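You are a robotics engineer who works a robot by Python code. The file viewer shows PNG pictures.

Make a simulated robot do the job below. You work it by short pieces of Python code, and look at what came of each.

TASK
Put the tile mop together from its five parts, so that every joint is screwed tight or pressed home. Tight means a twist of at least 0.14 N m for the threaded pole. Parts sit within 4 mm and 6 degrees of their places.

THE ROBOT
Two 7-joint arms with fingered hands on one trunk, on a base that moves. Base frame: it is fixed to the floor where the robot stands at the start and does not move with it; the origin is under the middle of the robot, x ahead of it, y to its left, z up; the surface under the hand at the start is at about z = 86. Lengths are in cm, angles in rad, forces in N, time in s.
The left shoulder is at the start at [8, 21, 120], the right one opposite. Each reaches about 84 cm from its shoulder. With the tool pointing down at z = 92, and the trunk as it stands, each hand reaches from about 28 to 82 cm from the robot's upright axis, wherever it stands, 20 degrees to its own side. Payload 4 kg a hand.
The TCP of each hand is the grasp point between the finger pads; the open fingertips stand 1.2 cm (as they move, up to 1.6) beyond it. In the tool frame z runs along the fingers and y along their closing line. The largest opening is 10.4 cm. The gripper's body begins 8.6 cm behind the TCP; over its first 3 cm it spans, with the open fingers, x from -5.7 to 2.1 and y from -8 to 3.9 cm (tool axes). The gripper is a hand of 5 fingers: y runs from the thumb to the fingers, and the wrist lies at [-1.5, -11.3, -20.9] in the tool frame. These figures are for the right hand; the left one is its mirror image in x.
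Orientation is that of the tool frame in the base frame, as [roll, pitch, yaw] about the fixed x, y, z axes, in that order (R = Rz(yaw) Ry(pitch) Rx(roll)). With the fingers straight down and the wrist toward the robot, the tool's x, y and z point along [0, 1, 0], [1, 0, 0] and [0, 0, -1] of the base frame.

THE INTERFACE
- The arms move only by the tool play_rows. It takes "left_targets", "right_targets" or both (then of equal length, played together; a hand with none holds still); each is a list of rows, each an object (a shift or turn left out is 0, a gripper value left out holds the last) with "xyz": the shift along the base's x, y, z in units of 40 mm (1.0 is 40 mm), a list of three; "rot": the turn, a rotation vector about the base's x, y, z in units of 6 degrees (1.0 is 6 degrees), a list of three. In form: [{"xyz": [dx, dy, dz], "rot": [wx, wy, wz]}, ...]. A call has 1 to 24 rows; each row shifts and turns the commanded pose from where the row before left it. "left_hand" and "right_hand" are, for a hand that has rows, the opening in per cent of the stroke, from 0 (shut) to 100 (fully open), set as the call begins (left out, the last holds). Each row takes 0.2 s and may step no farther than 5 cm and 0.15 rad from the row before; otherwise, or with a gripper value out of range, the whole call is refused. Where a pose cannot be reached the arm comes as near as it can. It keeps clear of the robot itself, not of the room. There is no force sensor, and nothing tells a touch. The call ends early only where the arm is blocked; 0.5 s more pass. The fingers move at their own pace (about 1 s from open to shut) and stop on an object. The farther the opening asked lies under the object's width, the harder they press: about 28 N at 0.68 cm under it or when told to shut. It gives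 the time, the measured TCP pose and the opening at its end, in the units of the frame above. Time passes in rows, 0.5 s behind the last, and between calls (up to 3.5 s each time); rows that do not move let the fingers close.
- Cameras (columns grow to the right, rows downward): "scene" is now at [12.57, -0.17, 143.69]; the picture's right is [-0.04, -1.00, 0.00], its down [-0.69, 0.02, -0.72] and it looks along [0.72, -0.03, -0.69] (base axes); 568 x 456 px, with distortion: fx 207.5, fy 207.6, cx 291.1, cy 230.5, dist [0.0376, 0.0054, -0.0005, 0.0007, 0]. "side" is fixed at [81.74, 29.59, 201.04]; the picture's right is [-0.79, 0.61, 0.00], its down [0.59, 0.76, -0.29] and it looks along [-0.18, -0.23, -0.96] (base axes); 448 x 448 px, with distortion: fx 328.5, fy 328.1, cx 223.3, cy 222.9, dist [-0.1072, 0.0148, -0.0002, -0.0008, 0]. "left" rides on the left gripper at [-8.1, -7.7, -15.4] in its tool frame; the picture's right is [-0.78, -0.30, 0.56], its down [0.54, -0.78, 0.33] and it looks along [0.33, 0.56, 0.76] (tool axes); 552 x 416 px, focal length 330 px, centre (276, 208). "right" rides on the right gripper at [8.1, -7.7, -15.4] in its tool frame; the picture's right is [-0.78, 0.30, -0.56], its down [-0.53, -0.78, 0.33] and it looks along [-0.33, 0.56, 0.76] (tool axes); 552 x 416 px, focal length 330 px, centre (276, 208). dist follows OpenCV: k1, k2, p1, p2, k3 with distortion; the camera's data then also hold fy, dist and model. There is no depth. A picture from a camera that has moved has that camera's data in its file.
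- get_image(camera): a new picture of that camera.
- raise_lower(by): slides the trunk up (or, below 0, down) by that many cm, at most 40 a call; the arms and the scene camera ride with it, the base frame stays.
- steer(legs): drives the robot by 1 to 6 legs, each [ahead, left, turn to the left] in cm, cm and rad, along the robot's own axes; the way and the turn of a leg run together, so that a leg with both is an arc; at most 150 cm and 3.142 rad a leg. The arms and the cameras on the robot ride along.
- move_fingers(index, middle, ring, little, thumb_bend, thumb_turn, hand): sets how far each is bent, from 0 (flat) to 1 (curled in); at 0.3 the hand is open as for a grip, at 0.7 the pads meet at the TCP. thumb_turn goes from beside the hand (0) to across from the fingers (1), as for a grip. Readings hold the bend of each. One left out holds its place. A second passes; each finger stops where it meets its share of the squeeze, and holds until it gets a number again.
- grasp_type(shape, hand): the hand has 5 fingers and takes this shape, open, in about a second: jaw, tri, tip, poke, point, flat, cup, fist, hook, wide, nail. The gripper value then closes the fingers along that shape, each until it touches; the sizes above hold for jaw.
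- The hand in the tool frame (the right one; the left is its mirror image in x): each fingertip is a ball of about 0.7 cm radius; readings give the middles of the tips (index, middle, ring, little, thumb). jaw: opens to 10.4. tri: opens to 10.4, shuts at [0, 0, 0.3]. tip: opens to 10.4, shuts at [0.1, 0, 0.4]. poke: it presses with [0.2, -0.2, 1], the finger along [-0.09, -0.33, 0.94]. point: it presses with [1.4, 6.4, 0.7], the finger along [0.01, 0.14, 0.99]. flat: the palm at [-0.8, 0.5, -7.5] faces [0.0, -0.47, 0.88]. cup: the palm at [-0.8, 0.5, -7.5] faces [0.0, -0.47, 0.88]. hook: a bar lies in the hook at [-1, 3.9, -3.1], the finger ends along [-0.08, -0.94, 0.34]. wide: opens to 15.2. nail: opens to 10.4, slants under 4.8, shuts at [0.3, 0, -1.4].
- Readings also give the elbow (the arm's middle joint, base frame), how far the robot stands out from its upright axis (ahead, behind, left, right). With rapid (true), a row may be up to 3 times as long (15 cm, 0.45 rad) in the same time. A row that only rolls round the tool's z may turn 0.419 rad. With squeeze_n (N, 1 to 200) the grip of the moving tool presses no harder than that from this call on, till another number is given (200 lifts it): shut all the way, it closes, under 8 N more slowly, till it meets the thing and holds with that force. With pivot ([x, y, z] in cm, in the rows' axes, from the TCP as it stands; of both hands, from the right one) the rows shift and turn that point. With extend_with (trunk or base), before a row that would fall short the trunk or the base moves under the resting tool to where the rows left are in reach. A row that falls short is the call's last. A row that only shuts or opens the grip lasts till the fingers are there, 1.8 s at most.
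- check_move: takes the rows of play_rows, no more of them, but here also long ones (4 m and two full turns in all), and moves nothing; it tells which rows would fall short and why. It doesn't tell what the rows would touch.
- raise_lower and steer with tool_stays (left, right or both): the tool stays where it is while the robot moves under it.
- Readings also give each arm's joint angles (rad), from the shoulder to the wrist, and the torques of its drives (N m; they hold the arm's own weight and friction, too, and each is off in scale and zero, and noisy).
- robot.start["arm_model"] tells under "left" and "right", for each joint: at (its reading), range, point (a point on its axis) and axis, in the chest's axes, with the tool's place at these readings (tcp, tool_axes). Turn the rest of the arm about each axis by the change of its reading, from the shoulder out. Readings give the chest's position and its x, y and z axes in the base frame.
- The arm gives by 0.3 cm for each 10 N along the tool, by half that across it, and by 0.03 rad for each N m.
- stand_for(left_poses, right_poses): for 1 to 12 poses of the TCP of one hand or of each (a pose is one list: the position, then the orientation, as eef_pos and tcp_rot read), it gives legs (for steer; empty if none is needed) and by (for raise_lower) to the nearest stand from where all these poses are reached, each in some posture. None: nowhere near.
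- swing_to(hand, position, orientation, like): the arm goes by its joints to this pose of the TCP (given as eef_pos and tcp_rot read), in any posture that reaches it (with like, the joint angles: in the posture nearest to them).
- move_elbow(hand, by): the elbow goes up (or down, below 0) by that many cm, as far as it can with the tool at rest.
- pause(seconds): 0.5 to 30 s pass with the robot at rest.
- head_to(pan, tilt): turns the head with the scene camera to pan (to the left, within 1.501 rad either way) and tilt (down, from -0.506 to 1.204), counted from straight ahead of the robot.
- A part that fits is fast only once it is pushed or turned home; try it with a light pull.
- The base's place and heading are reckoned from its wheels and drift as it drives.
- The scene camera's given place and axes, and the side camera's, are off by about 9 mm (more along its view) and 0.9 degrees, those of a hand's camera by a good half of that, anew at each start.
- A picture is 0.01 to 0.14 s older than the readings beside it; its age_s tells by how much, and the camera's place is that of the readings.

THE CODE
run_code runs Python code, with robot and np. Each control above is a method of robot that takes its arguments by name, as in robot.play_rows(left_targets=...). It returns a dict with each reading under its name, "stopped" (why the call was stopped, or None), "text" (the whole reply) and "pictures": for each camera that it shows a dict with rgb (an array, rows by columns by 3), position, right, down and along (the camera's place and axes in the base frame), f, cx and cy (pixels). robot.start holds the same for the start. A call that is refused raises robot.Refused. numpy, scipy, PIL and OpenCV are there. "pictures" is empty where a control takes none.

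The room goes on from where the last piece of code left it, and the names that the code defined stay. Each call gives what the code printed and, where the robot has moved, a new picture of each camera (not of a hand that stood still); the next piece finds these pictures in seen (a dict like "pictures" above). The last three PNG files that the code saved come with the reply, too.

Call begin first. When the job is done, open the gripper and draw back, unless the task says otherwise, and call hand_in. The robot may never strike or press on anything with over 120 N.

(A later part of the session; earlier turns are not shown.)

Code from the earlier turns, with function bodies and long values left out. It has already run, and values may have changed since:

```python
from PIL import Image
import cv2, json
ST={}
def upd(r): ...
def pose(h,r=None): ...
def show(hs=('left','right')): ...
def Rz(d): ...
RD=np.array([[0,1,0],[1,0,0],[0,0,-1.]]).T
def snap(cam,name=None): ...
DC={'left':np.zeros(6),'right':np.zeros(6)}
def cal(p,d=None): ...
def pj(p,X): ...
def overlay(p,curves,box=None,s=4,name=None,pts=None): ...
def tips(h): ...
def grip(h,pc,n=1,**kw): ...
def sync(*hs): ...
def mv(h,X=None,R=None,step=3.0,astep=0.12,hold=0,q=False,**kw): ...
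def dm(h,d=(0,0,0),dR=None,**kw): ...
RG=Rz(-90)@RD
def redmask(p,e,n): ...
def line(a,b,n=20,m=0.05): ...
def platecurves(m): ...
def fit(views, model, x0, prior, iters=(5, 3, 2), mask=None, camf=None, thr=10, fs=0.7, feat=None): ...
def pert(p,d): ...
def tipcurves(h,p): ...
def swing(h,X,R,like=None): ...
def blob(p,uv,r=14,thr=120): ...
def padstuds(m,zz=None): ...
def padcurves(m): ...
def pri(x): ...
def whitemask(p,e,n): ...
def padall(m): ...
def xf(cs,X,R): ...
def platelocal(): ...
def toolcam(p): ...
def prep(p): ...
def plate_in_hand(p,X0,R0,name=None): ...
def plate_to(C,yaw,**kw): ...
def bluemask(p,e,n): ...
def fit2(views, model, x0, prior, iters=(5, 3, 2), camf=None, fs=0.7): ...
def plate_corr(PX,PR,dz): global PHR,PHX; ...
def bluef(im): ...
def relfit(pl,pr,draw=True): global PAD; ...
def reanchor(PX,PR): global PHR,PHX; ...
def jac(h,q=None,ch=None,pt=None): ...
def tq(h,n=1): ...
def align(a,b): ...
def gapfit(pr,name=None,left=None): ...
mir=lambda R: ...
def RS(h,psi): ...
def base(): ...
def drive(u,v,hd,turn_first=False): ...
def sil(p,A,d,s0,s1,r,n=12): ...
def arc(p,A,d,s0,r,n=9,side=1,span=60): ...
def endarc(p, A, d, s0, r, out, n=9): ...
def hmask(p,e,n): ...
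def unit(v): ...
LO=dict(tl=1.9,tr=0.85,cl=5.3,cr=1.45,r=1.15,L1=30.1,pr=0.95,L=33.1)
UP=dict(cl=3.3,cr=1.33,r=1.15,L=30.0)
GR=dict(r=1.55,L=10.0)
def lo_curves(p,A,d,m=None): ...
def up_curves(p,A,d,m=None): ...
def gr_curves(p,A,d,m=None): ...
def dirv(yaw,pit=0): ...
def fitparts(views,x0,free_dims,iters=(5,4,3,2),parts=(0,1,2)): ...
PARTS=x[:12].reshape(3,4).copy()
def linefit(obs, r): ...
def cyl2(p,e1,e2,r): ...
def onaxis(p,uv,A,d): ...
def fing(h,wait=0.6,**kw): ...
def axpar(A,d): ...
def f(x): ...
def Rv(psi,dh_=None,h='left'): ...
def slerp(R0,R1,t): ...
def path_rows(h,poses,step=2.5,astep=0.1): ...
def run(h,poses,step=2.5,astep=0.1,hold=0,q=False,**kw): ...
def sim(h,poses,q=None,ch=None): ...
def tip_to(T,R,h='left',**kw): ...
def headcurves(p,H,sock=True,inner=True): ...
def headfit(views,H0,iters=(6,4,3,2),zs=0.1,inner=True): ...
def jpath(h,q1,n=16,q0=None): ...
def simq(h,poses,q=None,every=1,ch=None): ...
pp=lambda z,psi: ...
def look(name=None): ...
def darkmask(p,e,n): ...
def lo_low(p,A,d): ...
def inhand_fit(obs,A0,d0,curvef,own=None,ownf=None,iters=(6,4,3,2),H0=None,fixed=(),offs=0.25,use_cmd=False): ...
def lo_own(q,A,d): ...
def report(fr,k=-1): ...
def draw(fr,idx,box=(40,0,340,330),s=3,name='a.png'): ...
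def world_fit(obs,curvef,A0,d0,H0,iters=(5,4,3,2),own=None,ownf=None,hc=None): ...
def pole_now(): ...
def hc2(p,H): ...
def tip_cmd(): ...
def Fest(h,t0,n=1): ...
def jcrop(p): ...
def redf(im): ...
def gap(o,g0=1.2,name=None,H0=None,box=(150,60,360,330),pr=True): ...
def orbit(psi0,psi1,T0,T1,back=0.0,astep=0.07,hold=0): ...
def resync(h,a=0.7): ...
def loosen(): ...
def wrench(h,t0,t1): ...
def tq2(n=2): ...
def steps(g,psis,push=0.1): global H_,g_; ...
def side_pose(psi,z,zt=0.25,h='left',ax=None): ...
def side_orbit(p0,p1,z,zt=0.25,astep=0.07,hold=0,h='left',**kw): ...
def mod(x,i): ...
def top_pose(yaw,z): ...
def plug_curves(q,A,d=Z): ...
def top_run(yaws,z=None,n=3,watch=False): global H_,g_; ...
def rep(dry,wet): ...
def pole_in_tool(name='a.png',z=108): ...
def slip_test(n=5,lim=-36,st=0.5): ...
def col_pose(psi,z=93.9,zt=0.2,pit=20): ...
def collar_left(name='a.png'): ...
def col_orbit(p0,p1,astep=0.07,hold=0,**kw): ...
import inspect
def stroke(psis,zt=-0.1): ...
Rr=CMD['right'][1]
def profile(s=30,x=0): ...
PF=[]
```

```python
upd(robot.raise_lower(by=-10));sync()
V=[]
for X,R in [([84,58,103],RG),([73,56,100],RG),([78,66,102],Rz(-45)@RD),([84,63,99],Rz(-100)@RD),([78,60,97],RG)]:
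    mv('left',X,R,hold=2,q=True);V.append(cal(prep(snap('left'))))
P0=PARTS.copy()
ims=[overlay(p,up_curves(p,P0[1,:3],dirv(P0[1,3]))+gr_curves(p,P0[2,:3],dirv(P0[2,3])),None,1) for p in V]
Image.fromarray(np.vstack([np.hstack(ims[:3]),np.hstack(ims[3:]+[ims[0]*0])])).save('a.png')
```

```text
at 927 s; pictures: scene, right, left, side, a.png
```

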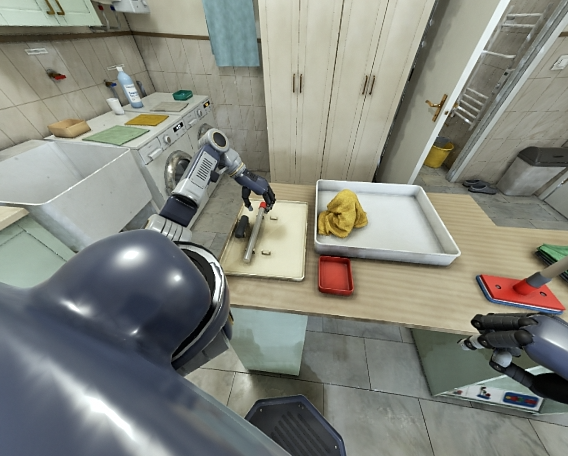

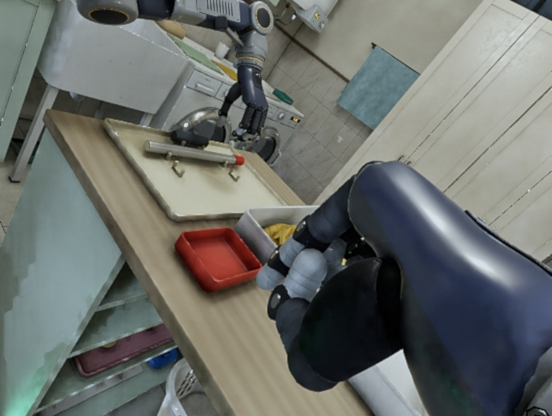

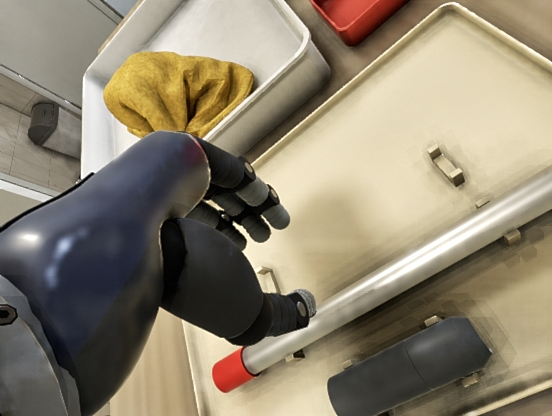

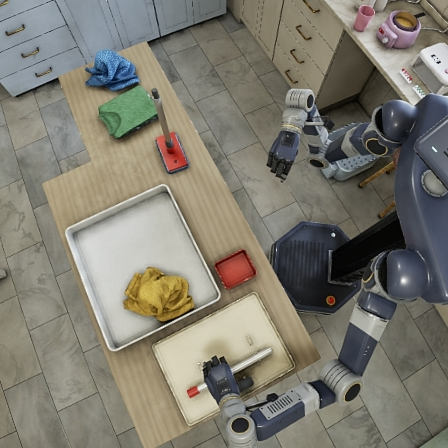

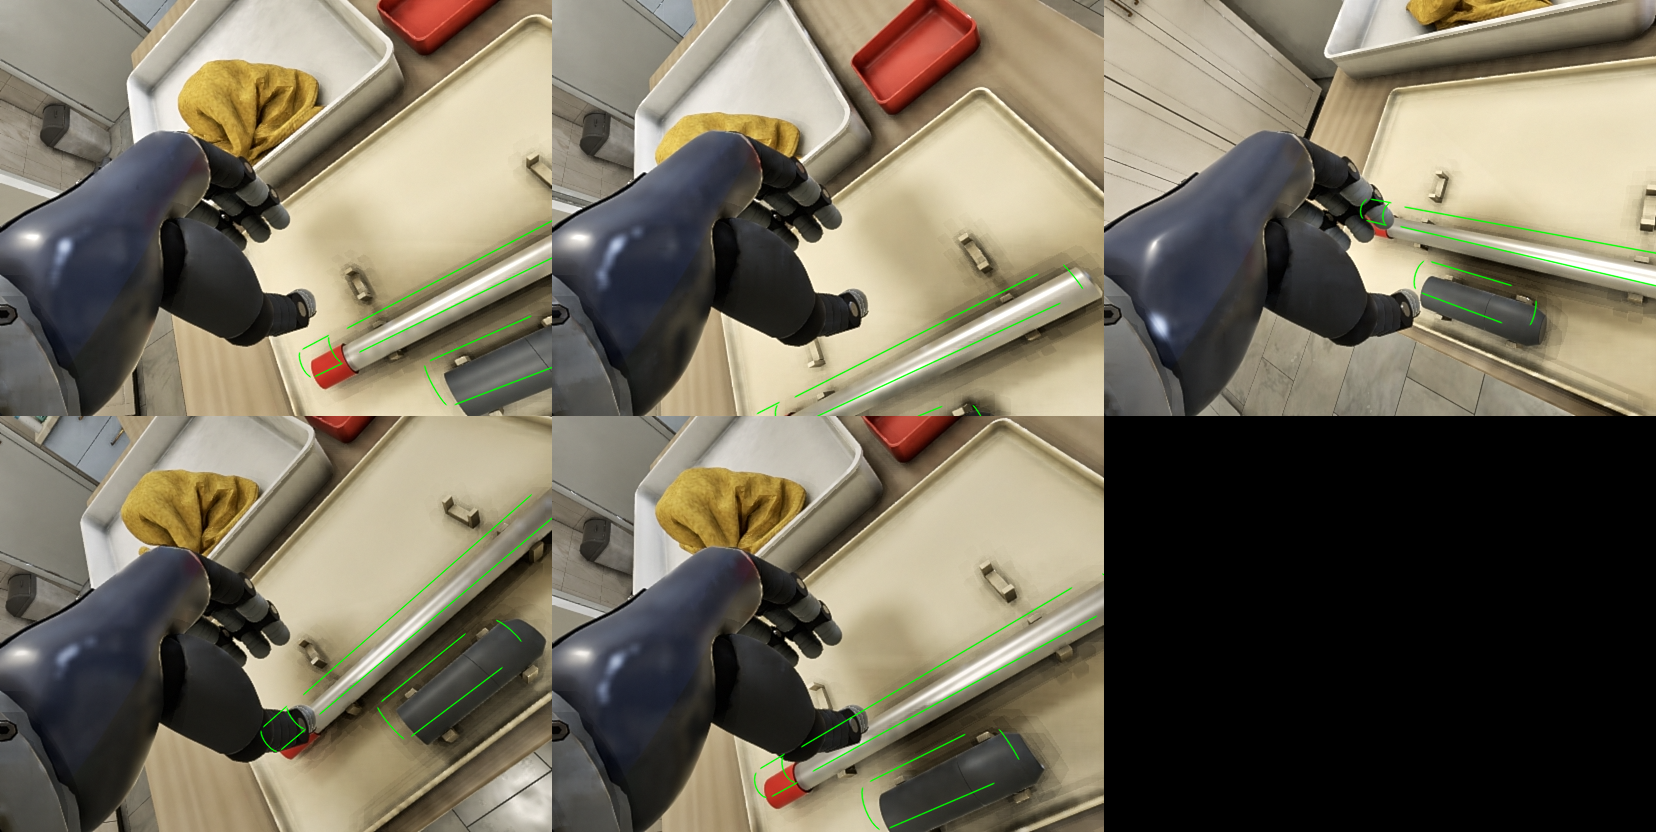

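```python
P0=PARTS.copy();P0[:,0]-=1.1;P0[:,1]+=1.3
x,dims_,camf,mod,E=fitparts(V,P0.ravel(),0.001,(8,6,4,3,2),parts=(1,2)) if True else None
print(x[:12].reshape(3,4),dims_)
ims=[overlay(camf(x,i),[c[0] for c in mod(x,i)],None,1,None,E[i][0][E[i][2]]) for i in range(5)]
Image.fromarray(np.vstack([np.hstack(ims[:3]),np.hstack(ims[3:]+[ims[0]*0])])).save('a.png')
overlay(camf(x,4),[c[0] for c in mod(x,4)],(200,130,552,416),4,'b.png')
P1=x[:12].reshape(3,4)
```

```text
[[93.32 57.04 88.41  1.02]
 [91.97 62.53 88.32  2.31]
 [81.82 67.58 88.77  2.47]] ({'tl': np.float64(1.9), 'tr': np.float64(0.78), 'cl': np.float64(5.3), 'cr': np.float64(1.38), 'r': np.float64(1.1), 'L1': np.float64(30.1), 'pr': np.float64(0.89), 'L': np.float64(33.2)}, {'cl': np.float64(3.4000281569816226), 'cr': np.float64(1.300010194426732), 'r': np.float64(1.1000504785426726), 'L': np.float64(30.199979394285474)}, {'r': np.float64(1.5501042348788556), 'L': np.float64(10.000011116789171)})
at 927 s; pictures: a.png, b.png
```

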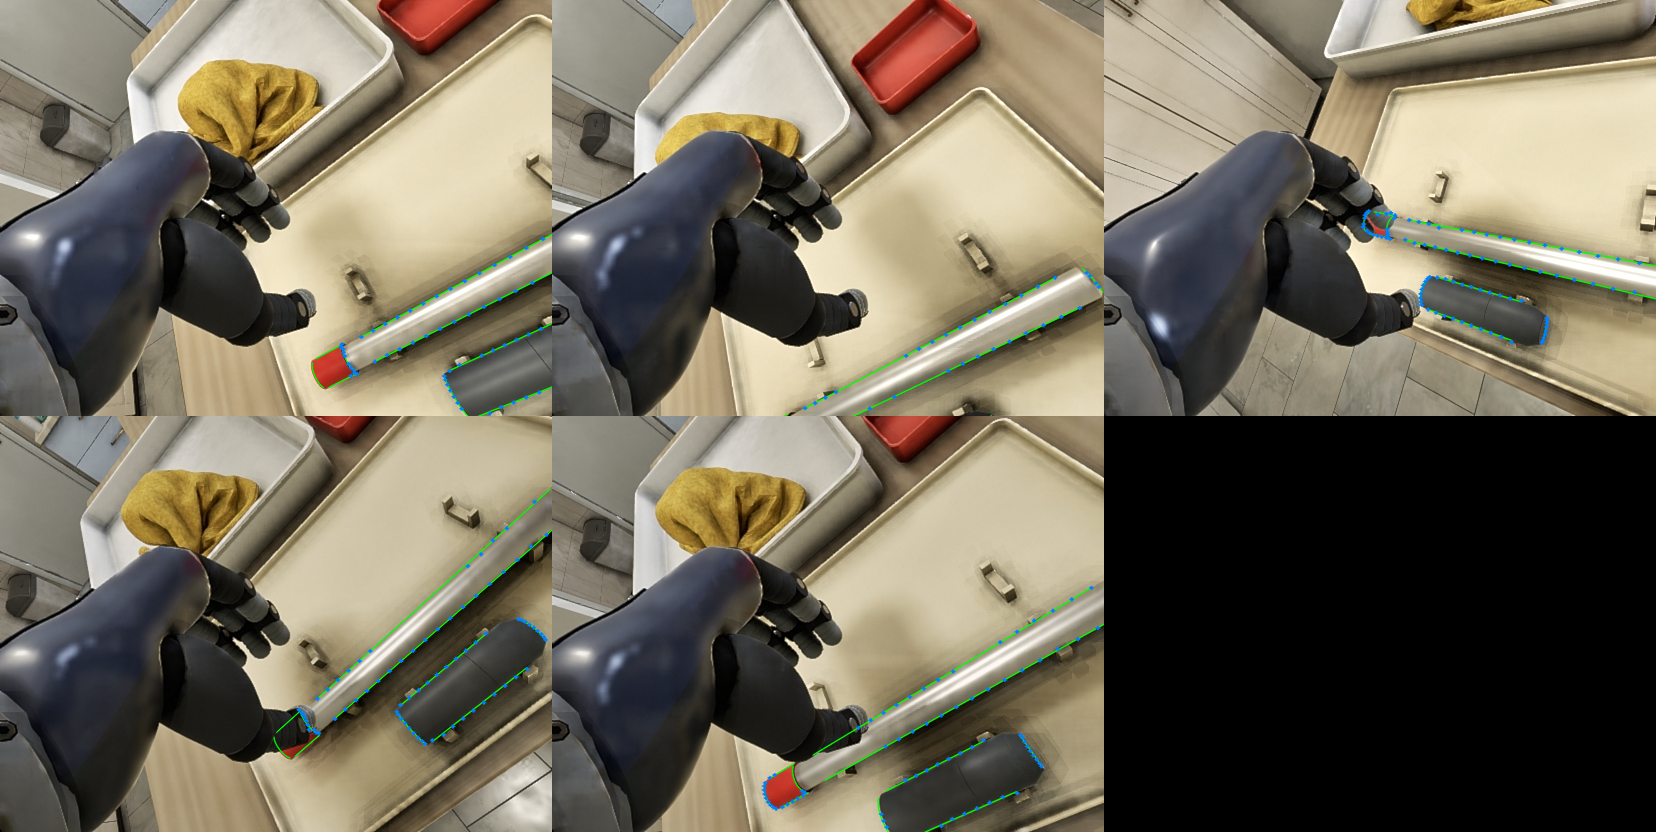

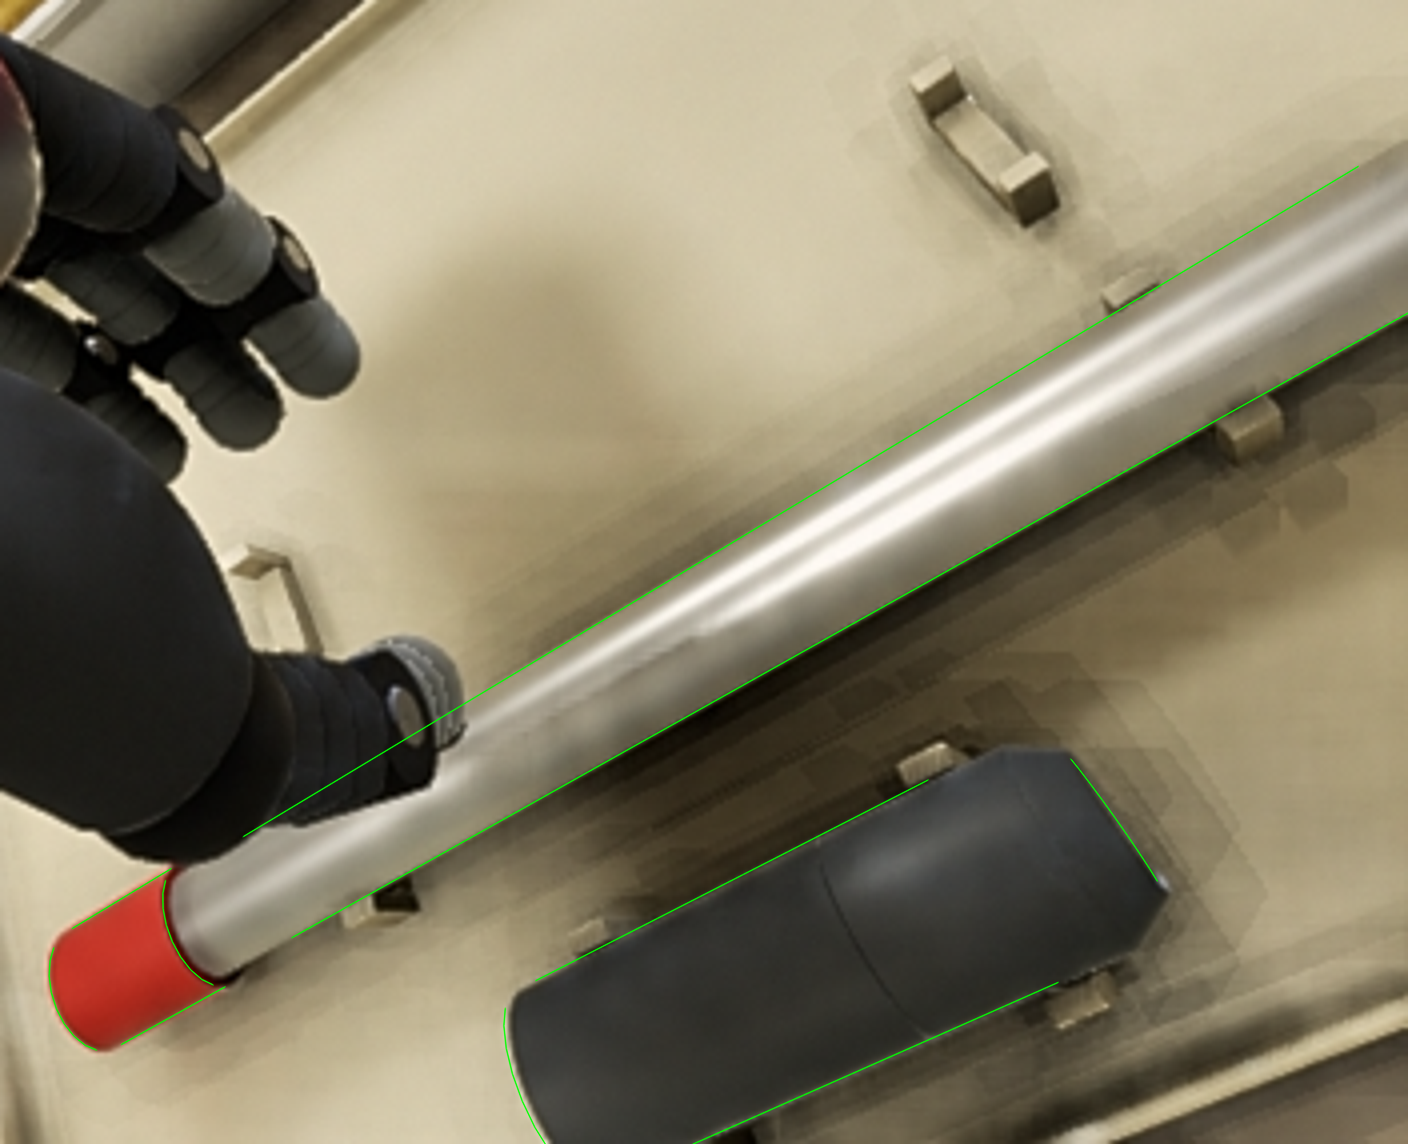

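```python
UA=P1[1,:3].copy();ud=dirv(P1[1,3]);GA=P1[2,:3].copy();gd=dirv(P1[2,3])
G=UA+ud*15.2;RGp=Rz(P1[1,3])@RG;print(G)
fing('left',1.0,index=.55,middle=.55,ring=.55,little=.35,thumb_bend=.59)
mv('left',G+[0,0,5],RGp,step=1.5,hold=1)
mv('left',G+[0,0,2.0],RGp,step=1.0,hold=2)
def tray_view(name='a.png',box=(130,100,552,416),s=3):
    p=cal(prep(snap('left')))
    overlay(p,up_curves(p,UA,ud)+gr_curves(p,GA,gd)+tipcurves('left',p),box,s,name)
    X,R=pose('left');w_=G-X
    print('pole pt in tool',R.T@w_,'tips',ST['r']['left_fingertips']);return p
p=tray_view()
```

```text
[76.78 61.92 88.32]
left fingers w 3.34 [[-0.54, 2.62, 0.32], [1.14, 2.77, 0.42], [2.77, 2.82, 0.09], [4.31, 5.22, -1.61], [0.01, -2.19, 0.24]] [0.56, 0.55, 0.54, 0.35, 0.59, 1.0]
left cmd [76.78 61.92 93.32] err [-0.15  0.1   0.02] [-0.15 -0.06  0.1 ]
left cmd [76.78 61.92 90.32] err [ 0.17 -0.16  0.17] [-0.15 -0.06  0.1 ]
pole pt in tool [-0.16 -0.17  2.17] tips [[-0.54, 2.62, 0.32], [1.14, 2.77, 0.42], [2.77, 2.82, 0.09], [4.31, 5.22, -1.61], [0.01, -2.19, 0.24]]
at 931 s; pictures: scene, left, side, a.png
```

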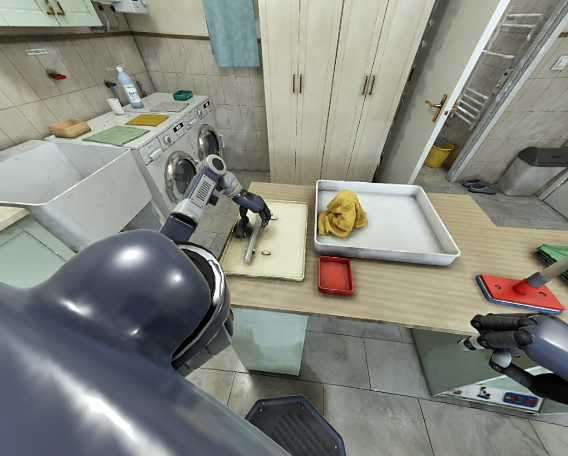

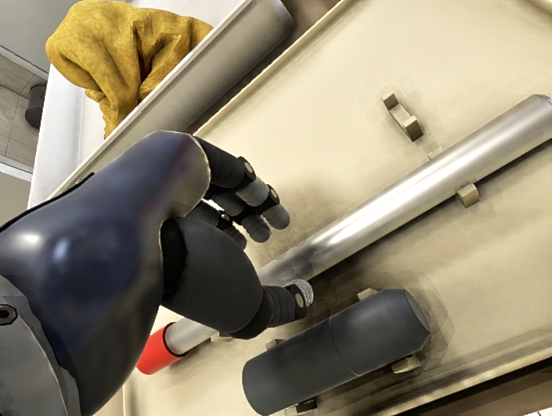

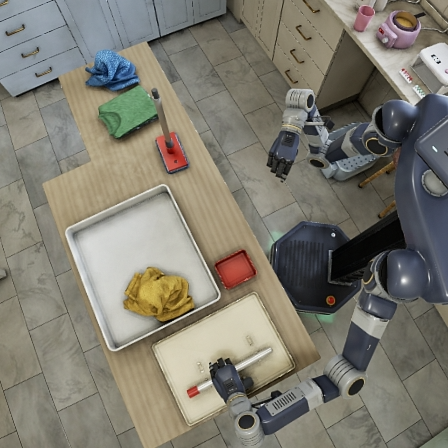

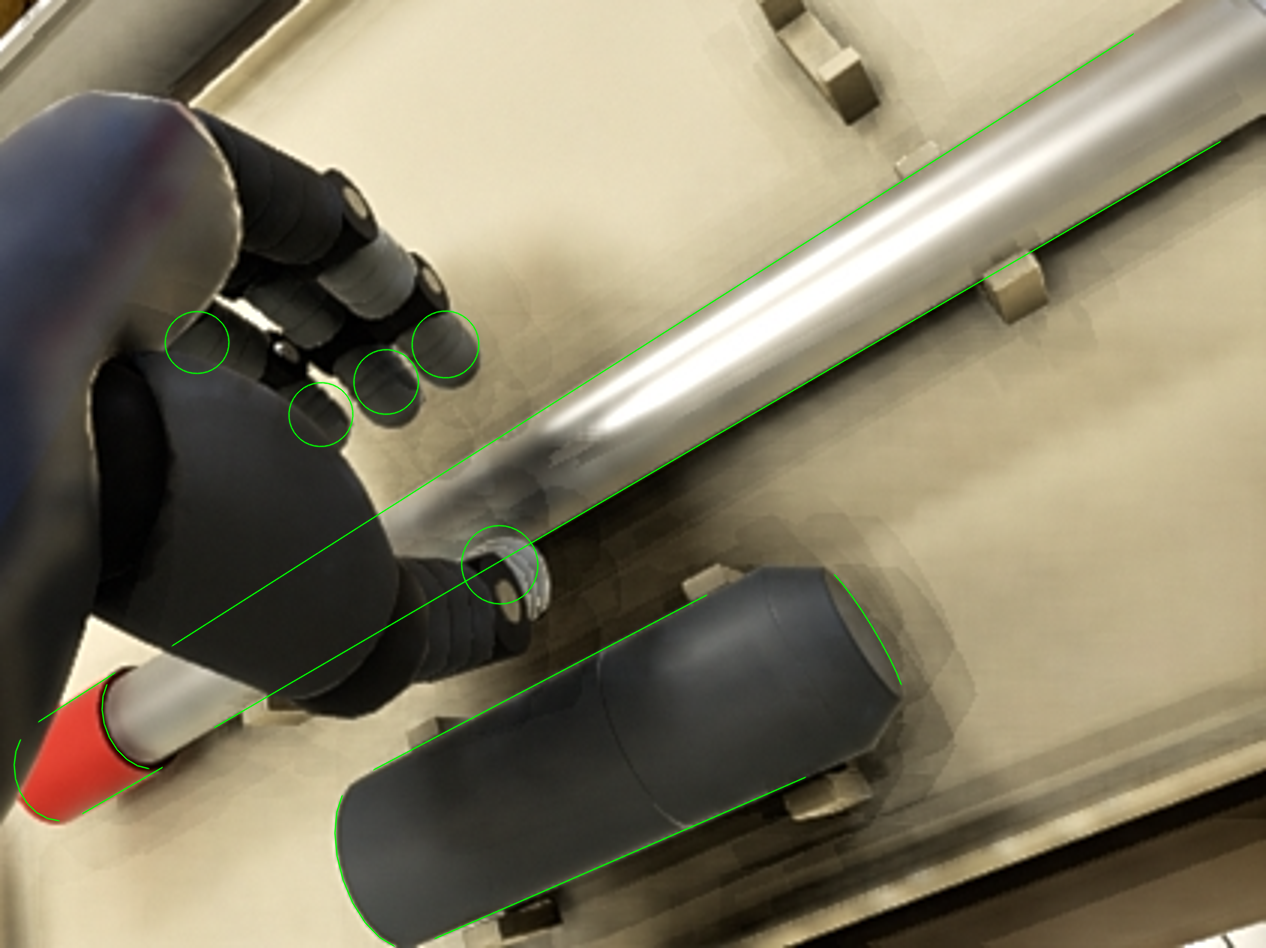

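```python
mv('left',G+[0,0.05,0.3],RGp,step=0.5,hold=1)
mv('left',G+[0,0,-0.5],RGp,step=0.3,hold=2)
p=tray_view()
```

```text
left cmd [76.78 61.97 88.62] err [-0.1   0.13 -0.02] [-0.03 -0.06  0.1 ]
left cmd [76.78 61.92 87.82] err [ 0.06 -0.07 -0.04] [-0.03 -0.06  0.1 ]
pole pt in tool [-0.05 -0.07 -0.54] tips [[-0.54, 2.62, 0.32], [1.14, 2.77, 0.42], [2.77, 2.82, 0.09], [4.31, 5.22, -1.61], [0.02, -2.28, 0.26]]
at 934 s; pictures: scene, left, side, a.png
```

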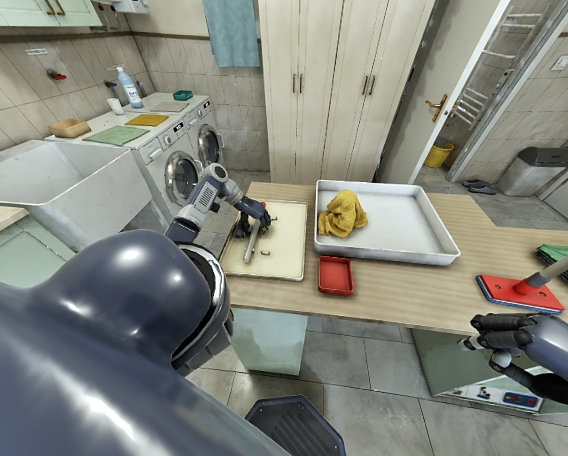

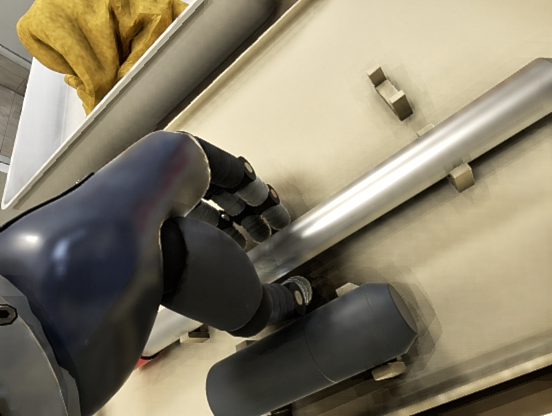

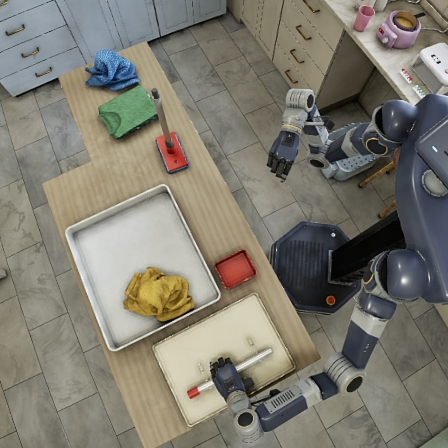

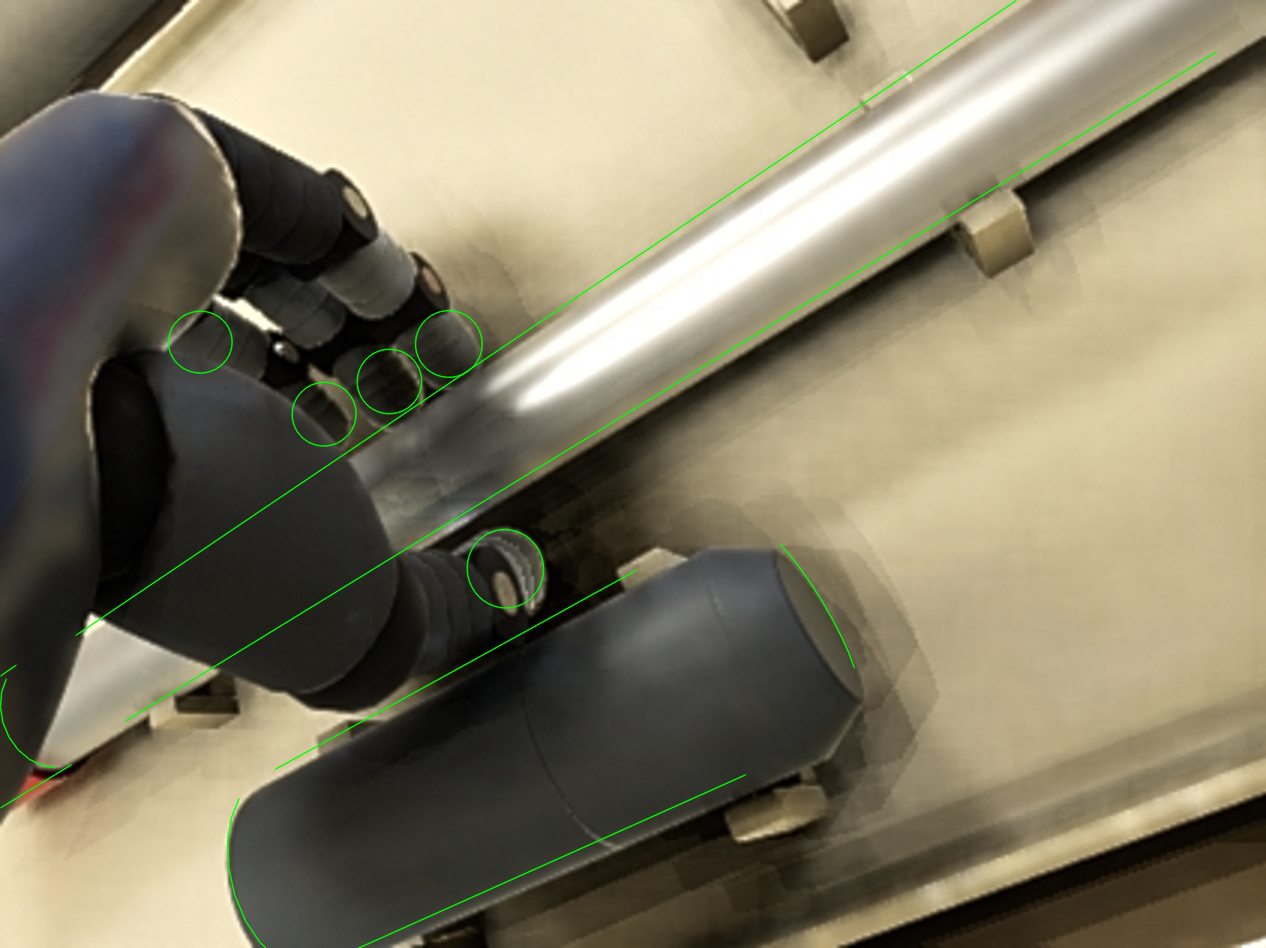

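```python
mv('left',G+[0,0,-0.6],RGp,step=0.3,hold=1)
def pole_in_hand(A0,d0,name='a.png',box=(0,0,552,416),s=2,iters=(10,6,4,3,2),sig=(1,1,.3,.1,.1)):
    raw=prep(snap('left'));p=toolcam(raw);ap=axpar(A0,d0)
    def mod(x,i):
        A,d=ap(x);return [(c,hmask,None,8) for c in up_curves(p,A,d)]
    x,s_,E=fit2([p],mod,np.zeros(5),lambda x:x/np.array(sig),iters=iters)
    A,d=ap(x);overlay(p,[c[0] for c in mod(x,0)],box,s,name,E[0][0][E[0][2]])
    print('A',A,'d',d,'at x=0',A-d*A[0]/d[0]);return A,d,raw
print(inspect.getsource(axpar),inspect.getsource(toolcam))
fing('left',1.0,index=.62,middle=.62,ring=.62,thumb_bend=.625)
fing('left',1.5,index=.66,middle=.66,ring=.66,thumb_bend=.655)
p=tray_view()
```

```text
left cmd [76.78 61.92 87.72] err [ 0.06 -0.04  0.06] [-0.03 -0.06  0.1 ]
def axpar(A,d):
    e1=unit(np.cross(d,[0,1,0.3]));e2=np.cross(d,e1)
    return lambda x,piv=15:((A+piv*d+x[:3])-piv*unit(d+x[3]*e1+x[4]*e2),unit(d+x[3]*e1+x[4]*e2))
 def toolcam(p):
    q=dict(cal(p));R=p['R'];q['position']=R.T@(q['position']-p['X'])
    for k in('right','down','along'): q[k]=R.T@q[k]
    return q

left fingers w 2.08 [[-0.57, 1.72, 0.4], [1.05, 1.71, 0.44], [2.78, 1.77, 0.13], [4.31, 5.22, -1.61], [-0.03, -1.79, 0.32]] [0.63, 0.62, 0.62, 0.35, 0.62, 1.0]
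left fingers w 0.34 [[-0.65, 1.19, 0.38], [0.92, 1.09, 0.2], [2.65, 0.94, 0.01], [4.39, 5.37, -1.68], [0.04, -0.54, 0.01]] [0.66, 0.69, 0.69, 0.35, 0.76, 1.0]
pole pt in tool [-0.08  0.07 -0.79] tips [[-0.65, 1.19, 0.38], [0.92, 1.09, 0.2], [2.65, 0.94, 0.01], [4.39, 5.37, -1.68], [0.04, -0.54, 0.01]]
at 939 s; pictures: scene, left, side, a.png
```

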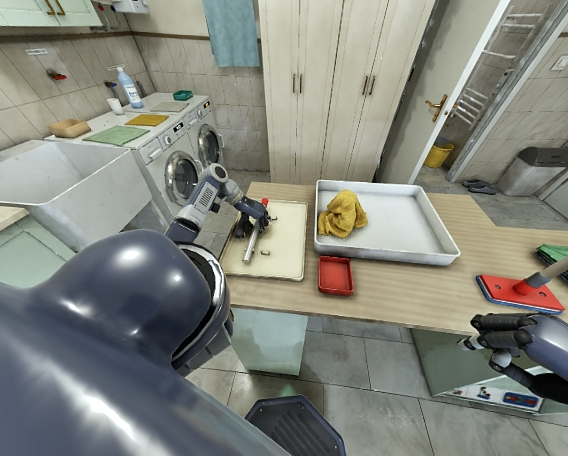

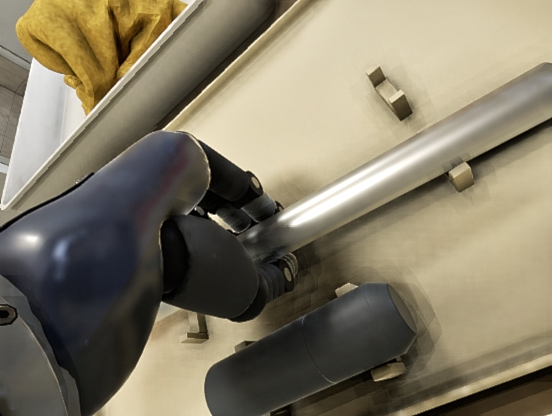

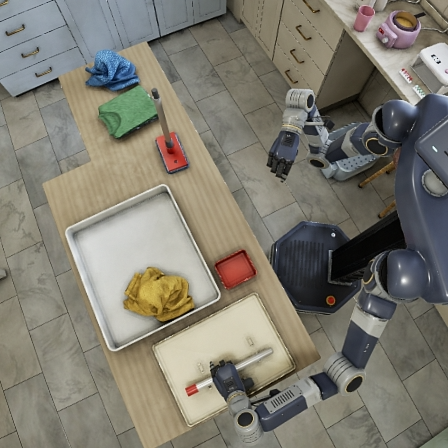

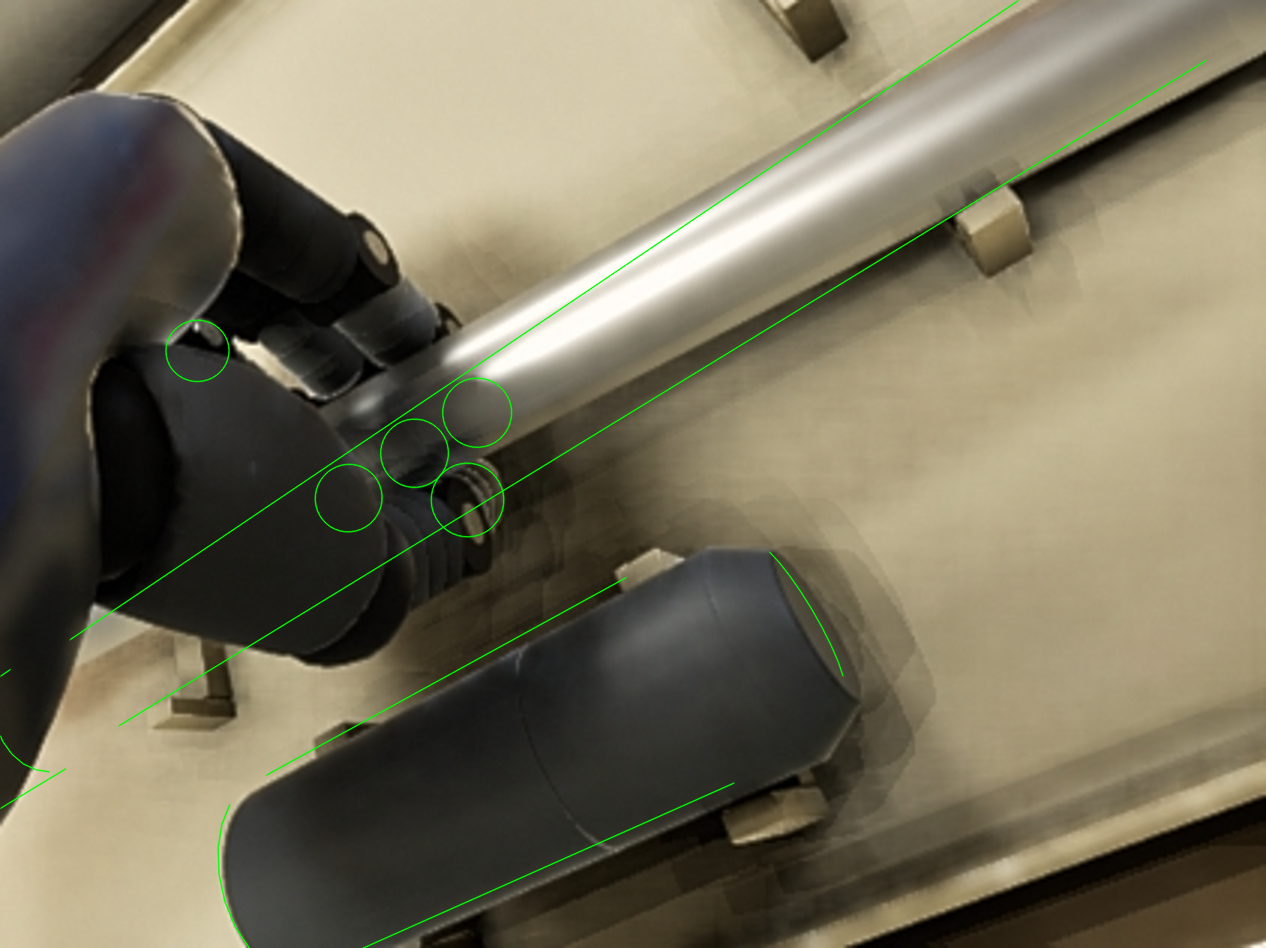

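```python
X,R=pose('left')
d0=R.T@ud;A0=R.T@(UA-X)
d0=unit(d0+[0,0,0.1]);A0=np.array([0,0.2,-1.6])-15.2*d0
A,d,raw=pole_in_hand(A0,d0)
print(X+R@A,R@d,X+R@(A+d*30.2));tips('left')
```

```text
A [14.96  1.19 -3.02] d [-1.   -0.05  0.08] at x=0 [ 0.    0.47 -1.79]
[91.87 61.39 90.54] [-1.    0.01 -0.08] [61.77 61.66 88.09]
left fingers w 0.34 [[-0.65, 1.19, 0.38], [0.92, 1.09, 0.2], [2.65, 0.94, 0.01], [4.39, 5.37, -1.68], [0.04, -0.54, 0.01]] [0.66, 0.69, 0.69, 0.35, 0.76, 1.0]
at 939 s; pictures: a.png
```

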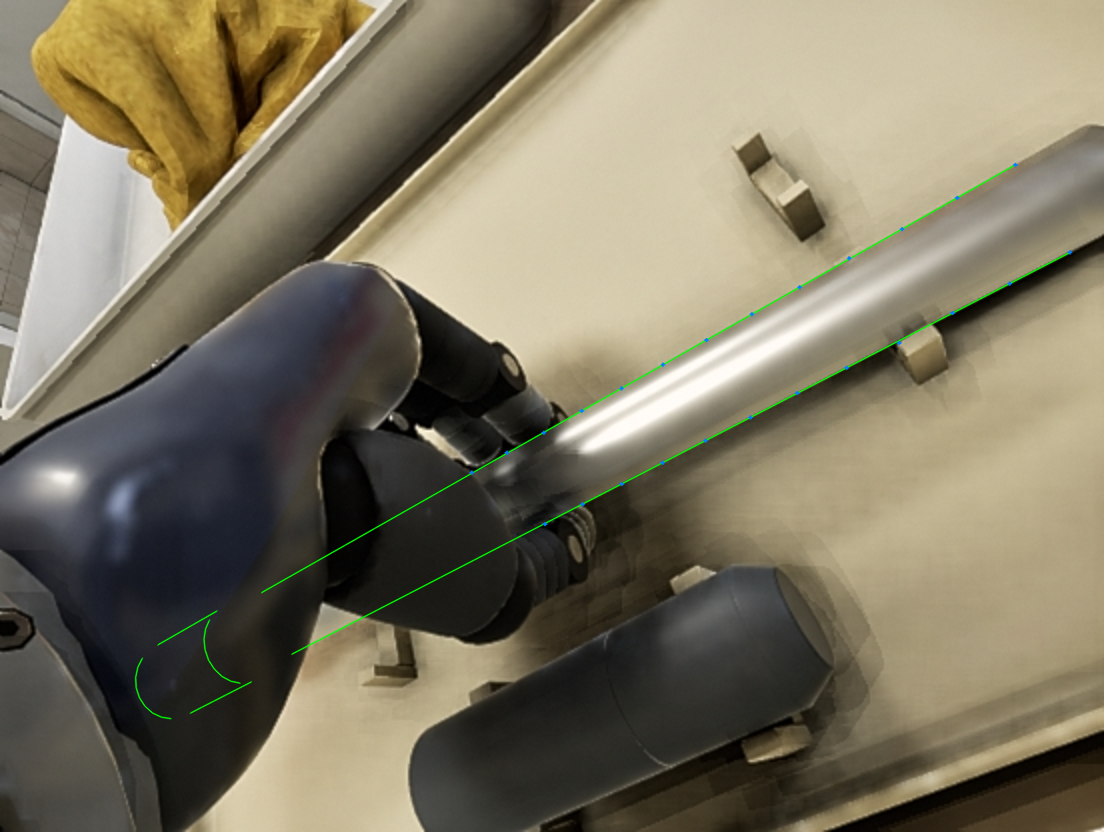

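```python
fing('left',1.0,thumb_bend=.68)
fing('left',1.5,index=.735,middle=.735,ring=.735,little=.70)
A,d,raw=pole_in_hand(A,d)
fing('left',1.0,thumb_bend=.635)
fing('left',1.5,index=.78,middle=.78,ring=.78,little=.76)
A,d,raw=pole_in_hand(A+[0,0,-.4],d,'b.png')
X,R=pose('left');print(X,X+R@A,R@d,X+R@(A+d*30.2))
```

```text
left fingers w 0.93 [[-0.68, 1.25, 0.38], [1.11, 1.21, 0.39], [2.66, 1.3, 0.03], [4.39, 5.37, -1.68], [0.01, -1.07, 0.31]] [0.66, 0.66, 0.66, 0.35, 0.69, 1.0]
left fingers w 0.0 [[-0.53, 0.15, 0.03], [0.98, 0.23, -0.1], [2.74, 0.04, -0.47], [4.29, 0.94, -1.17], [0.45, -0.76, 0.35]] [0.73, 0.73, 0.73, 0.7, 0.7, 1.0]
A [15.08  1.51 -2.87] d [-0.99 -0.07  0.08] at x=0 [ 0.    0.48 -1.62]
left fingers w 1.1 [[-0.61, 0.09, 0.09], [0.98, 0.09, -0.12], [2.56, 0.07, -0.45], [4.29, 0.94, -1.17], [1.03, -1.75, 0.32]] [0.72, 0.73, 0.73, 0.7, 0.68, 1.0]
left fingers w 0.31 [[-0.46, -0.47, -0.43], [1.03, -0.55, -1.15], [2.55, -0.9, -1.51], [3.74, -0.28, -2.11], [0.59, -1.57, 0.36]] [0.75, 0.78, 0.78, 0.76, 0.7, 1.0]
A [15.22  0.37 -3.12] d [-1.   -0.03  0.08] at x=0 [ 0.   -0.08 -1.91]
[76.8  61.99 87.65] [92.03 62.24 90.77] [-1.   -0.01 -0.08] [61.92 61.9  88.38]
at 950 s; pictures: scene, left, side, a.png, b.png
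```

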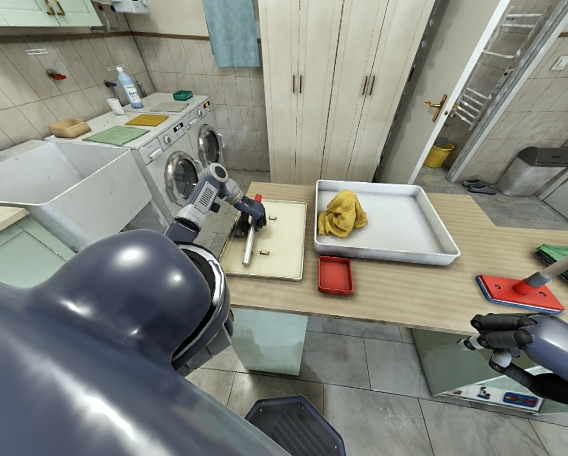

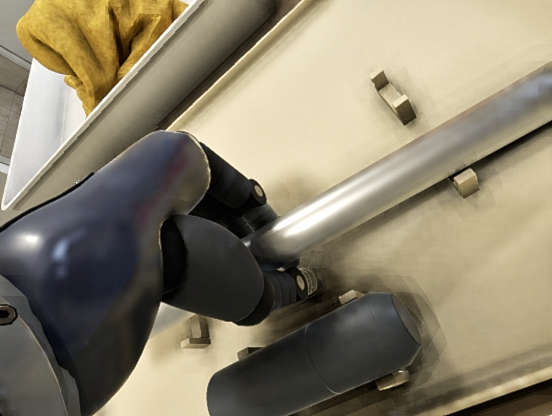

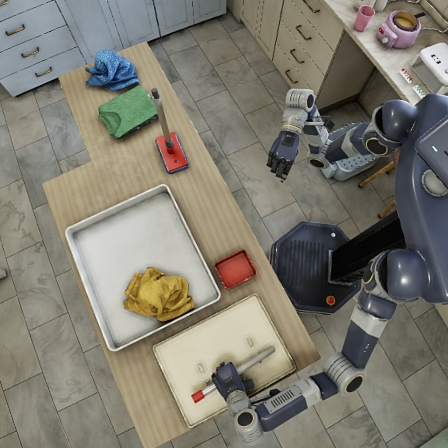

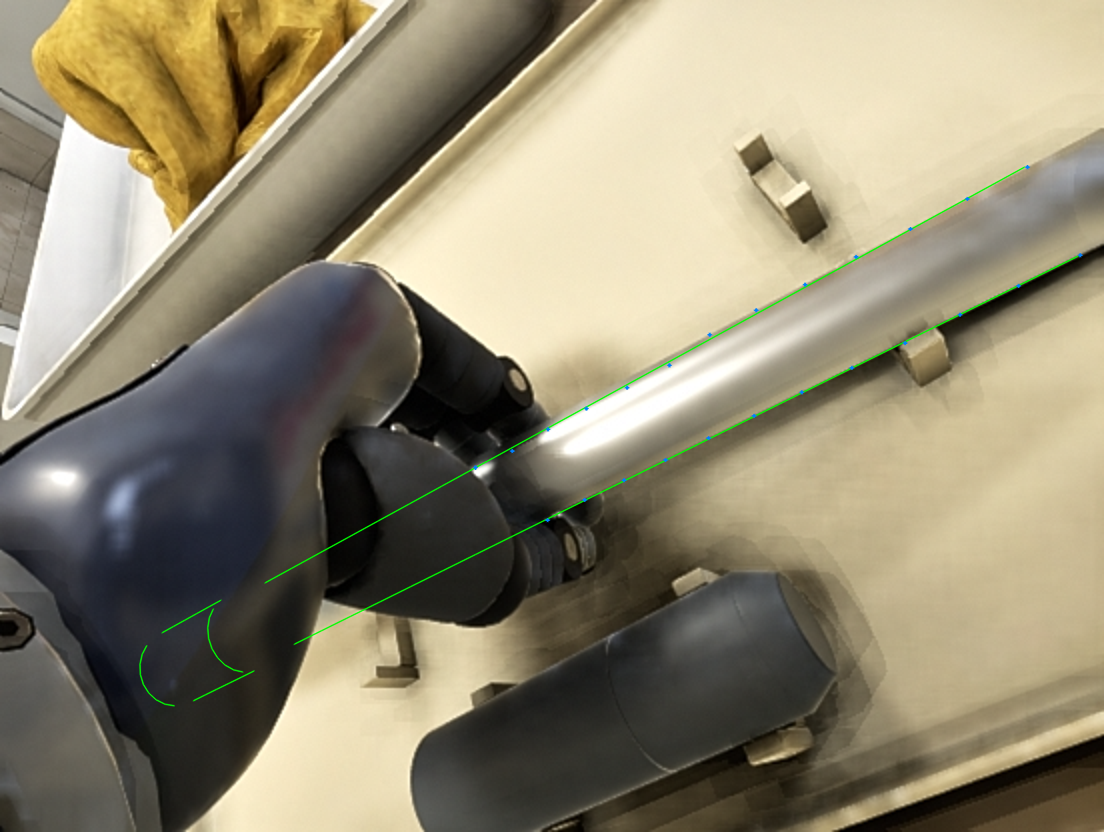

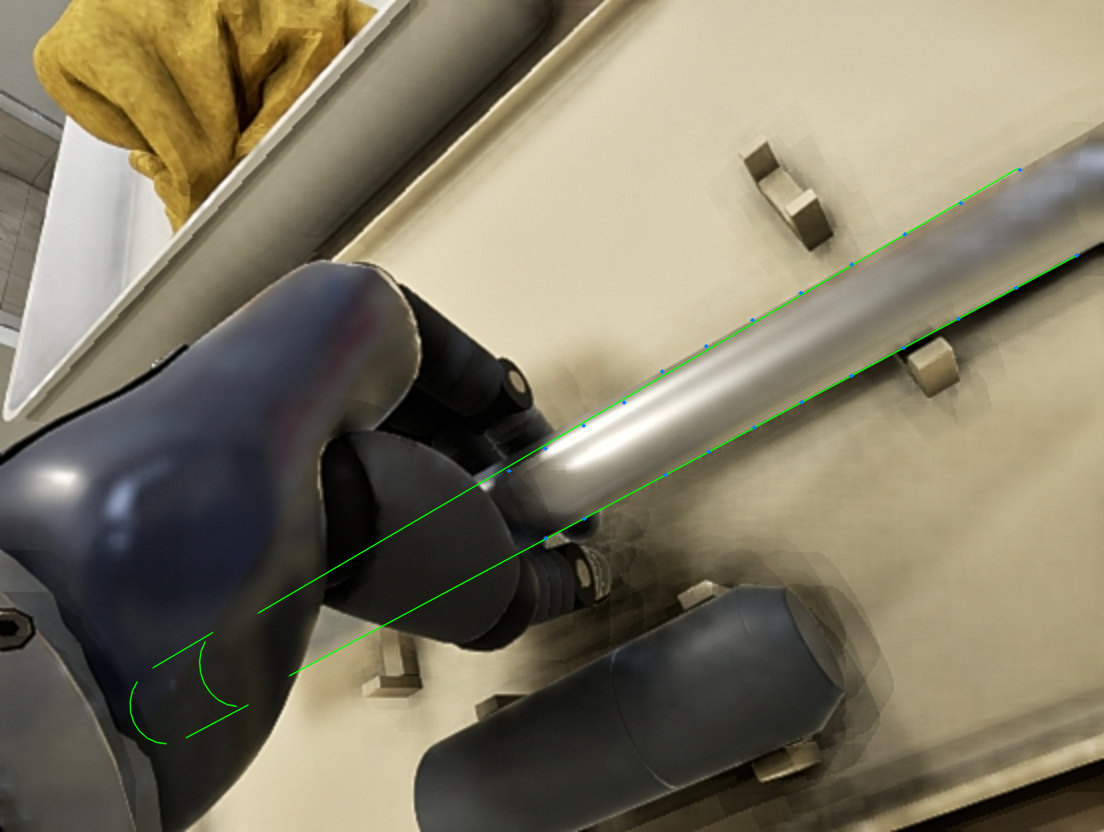

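```python
resync('left',0.7)
dm('left',[0,0,1.5],step=0.4,hold=2)
tips('left')
A,d,raw=pole_in_hand(A,d,'a.png')
X,R=pose('left');print(X,X+R@A,R@d,X+R@(A+d*30.2))
```

```text
left cmd [76.8  61.97 89.17] err [-0.04  0.08 -0.15] [-0.07 -0.    0.01]
left fingers w 0.12 [[-0.49, -0.58, -0.55], [0.95, -0.64, -1.03], [2.55, -0.9, -1.51], [3.79, -0.21, -1.96], [0.33, -1.68, 0.42]] [0.76, 0.78, 0.78, 0.76, 0.69, 1.0]
A [15.01  0.48 -4.66] d [-0.98 -0.04  0.18] at x=0 [ 0.   -0.19 -1.88]
[76.76 62.05 89.02] [91.78 62.19 93.68] [-0.98  0.   -0.18] [62.08 62.3  88.19]
at 952 s; pictures: scene, left, side, a.png
```

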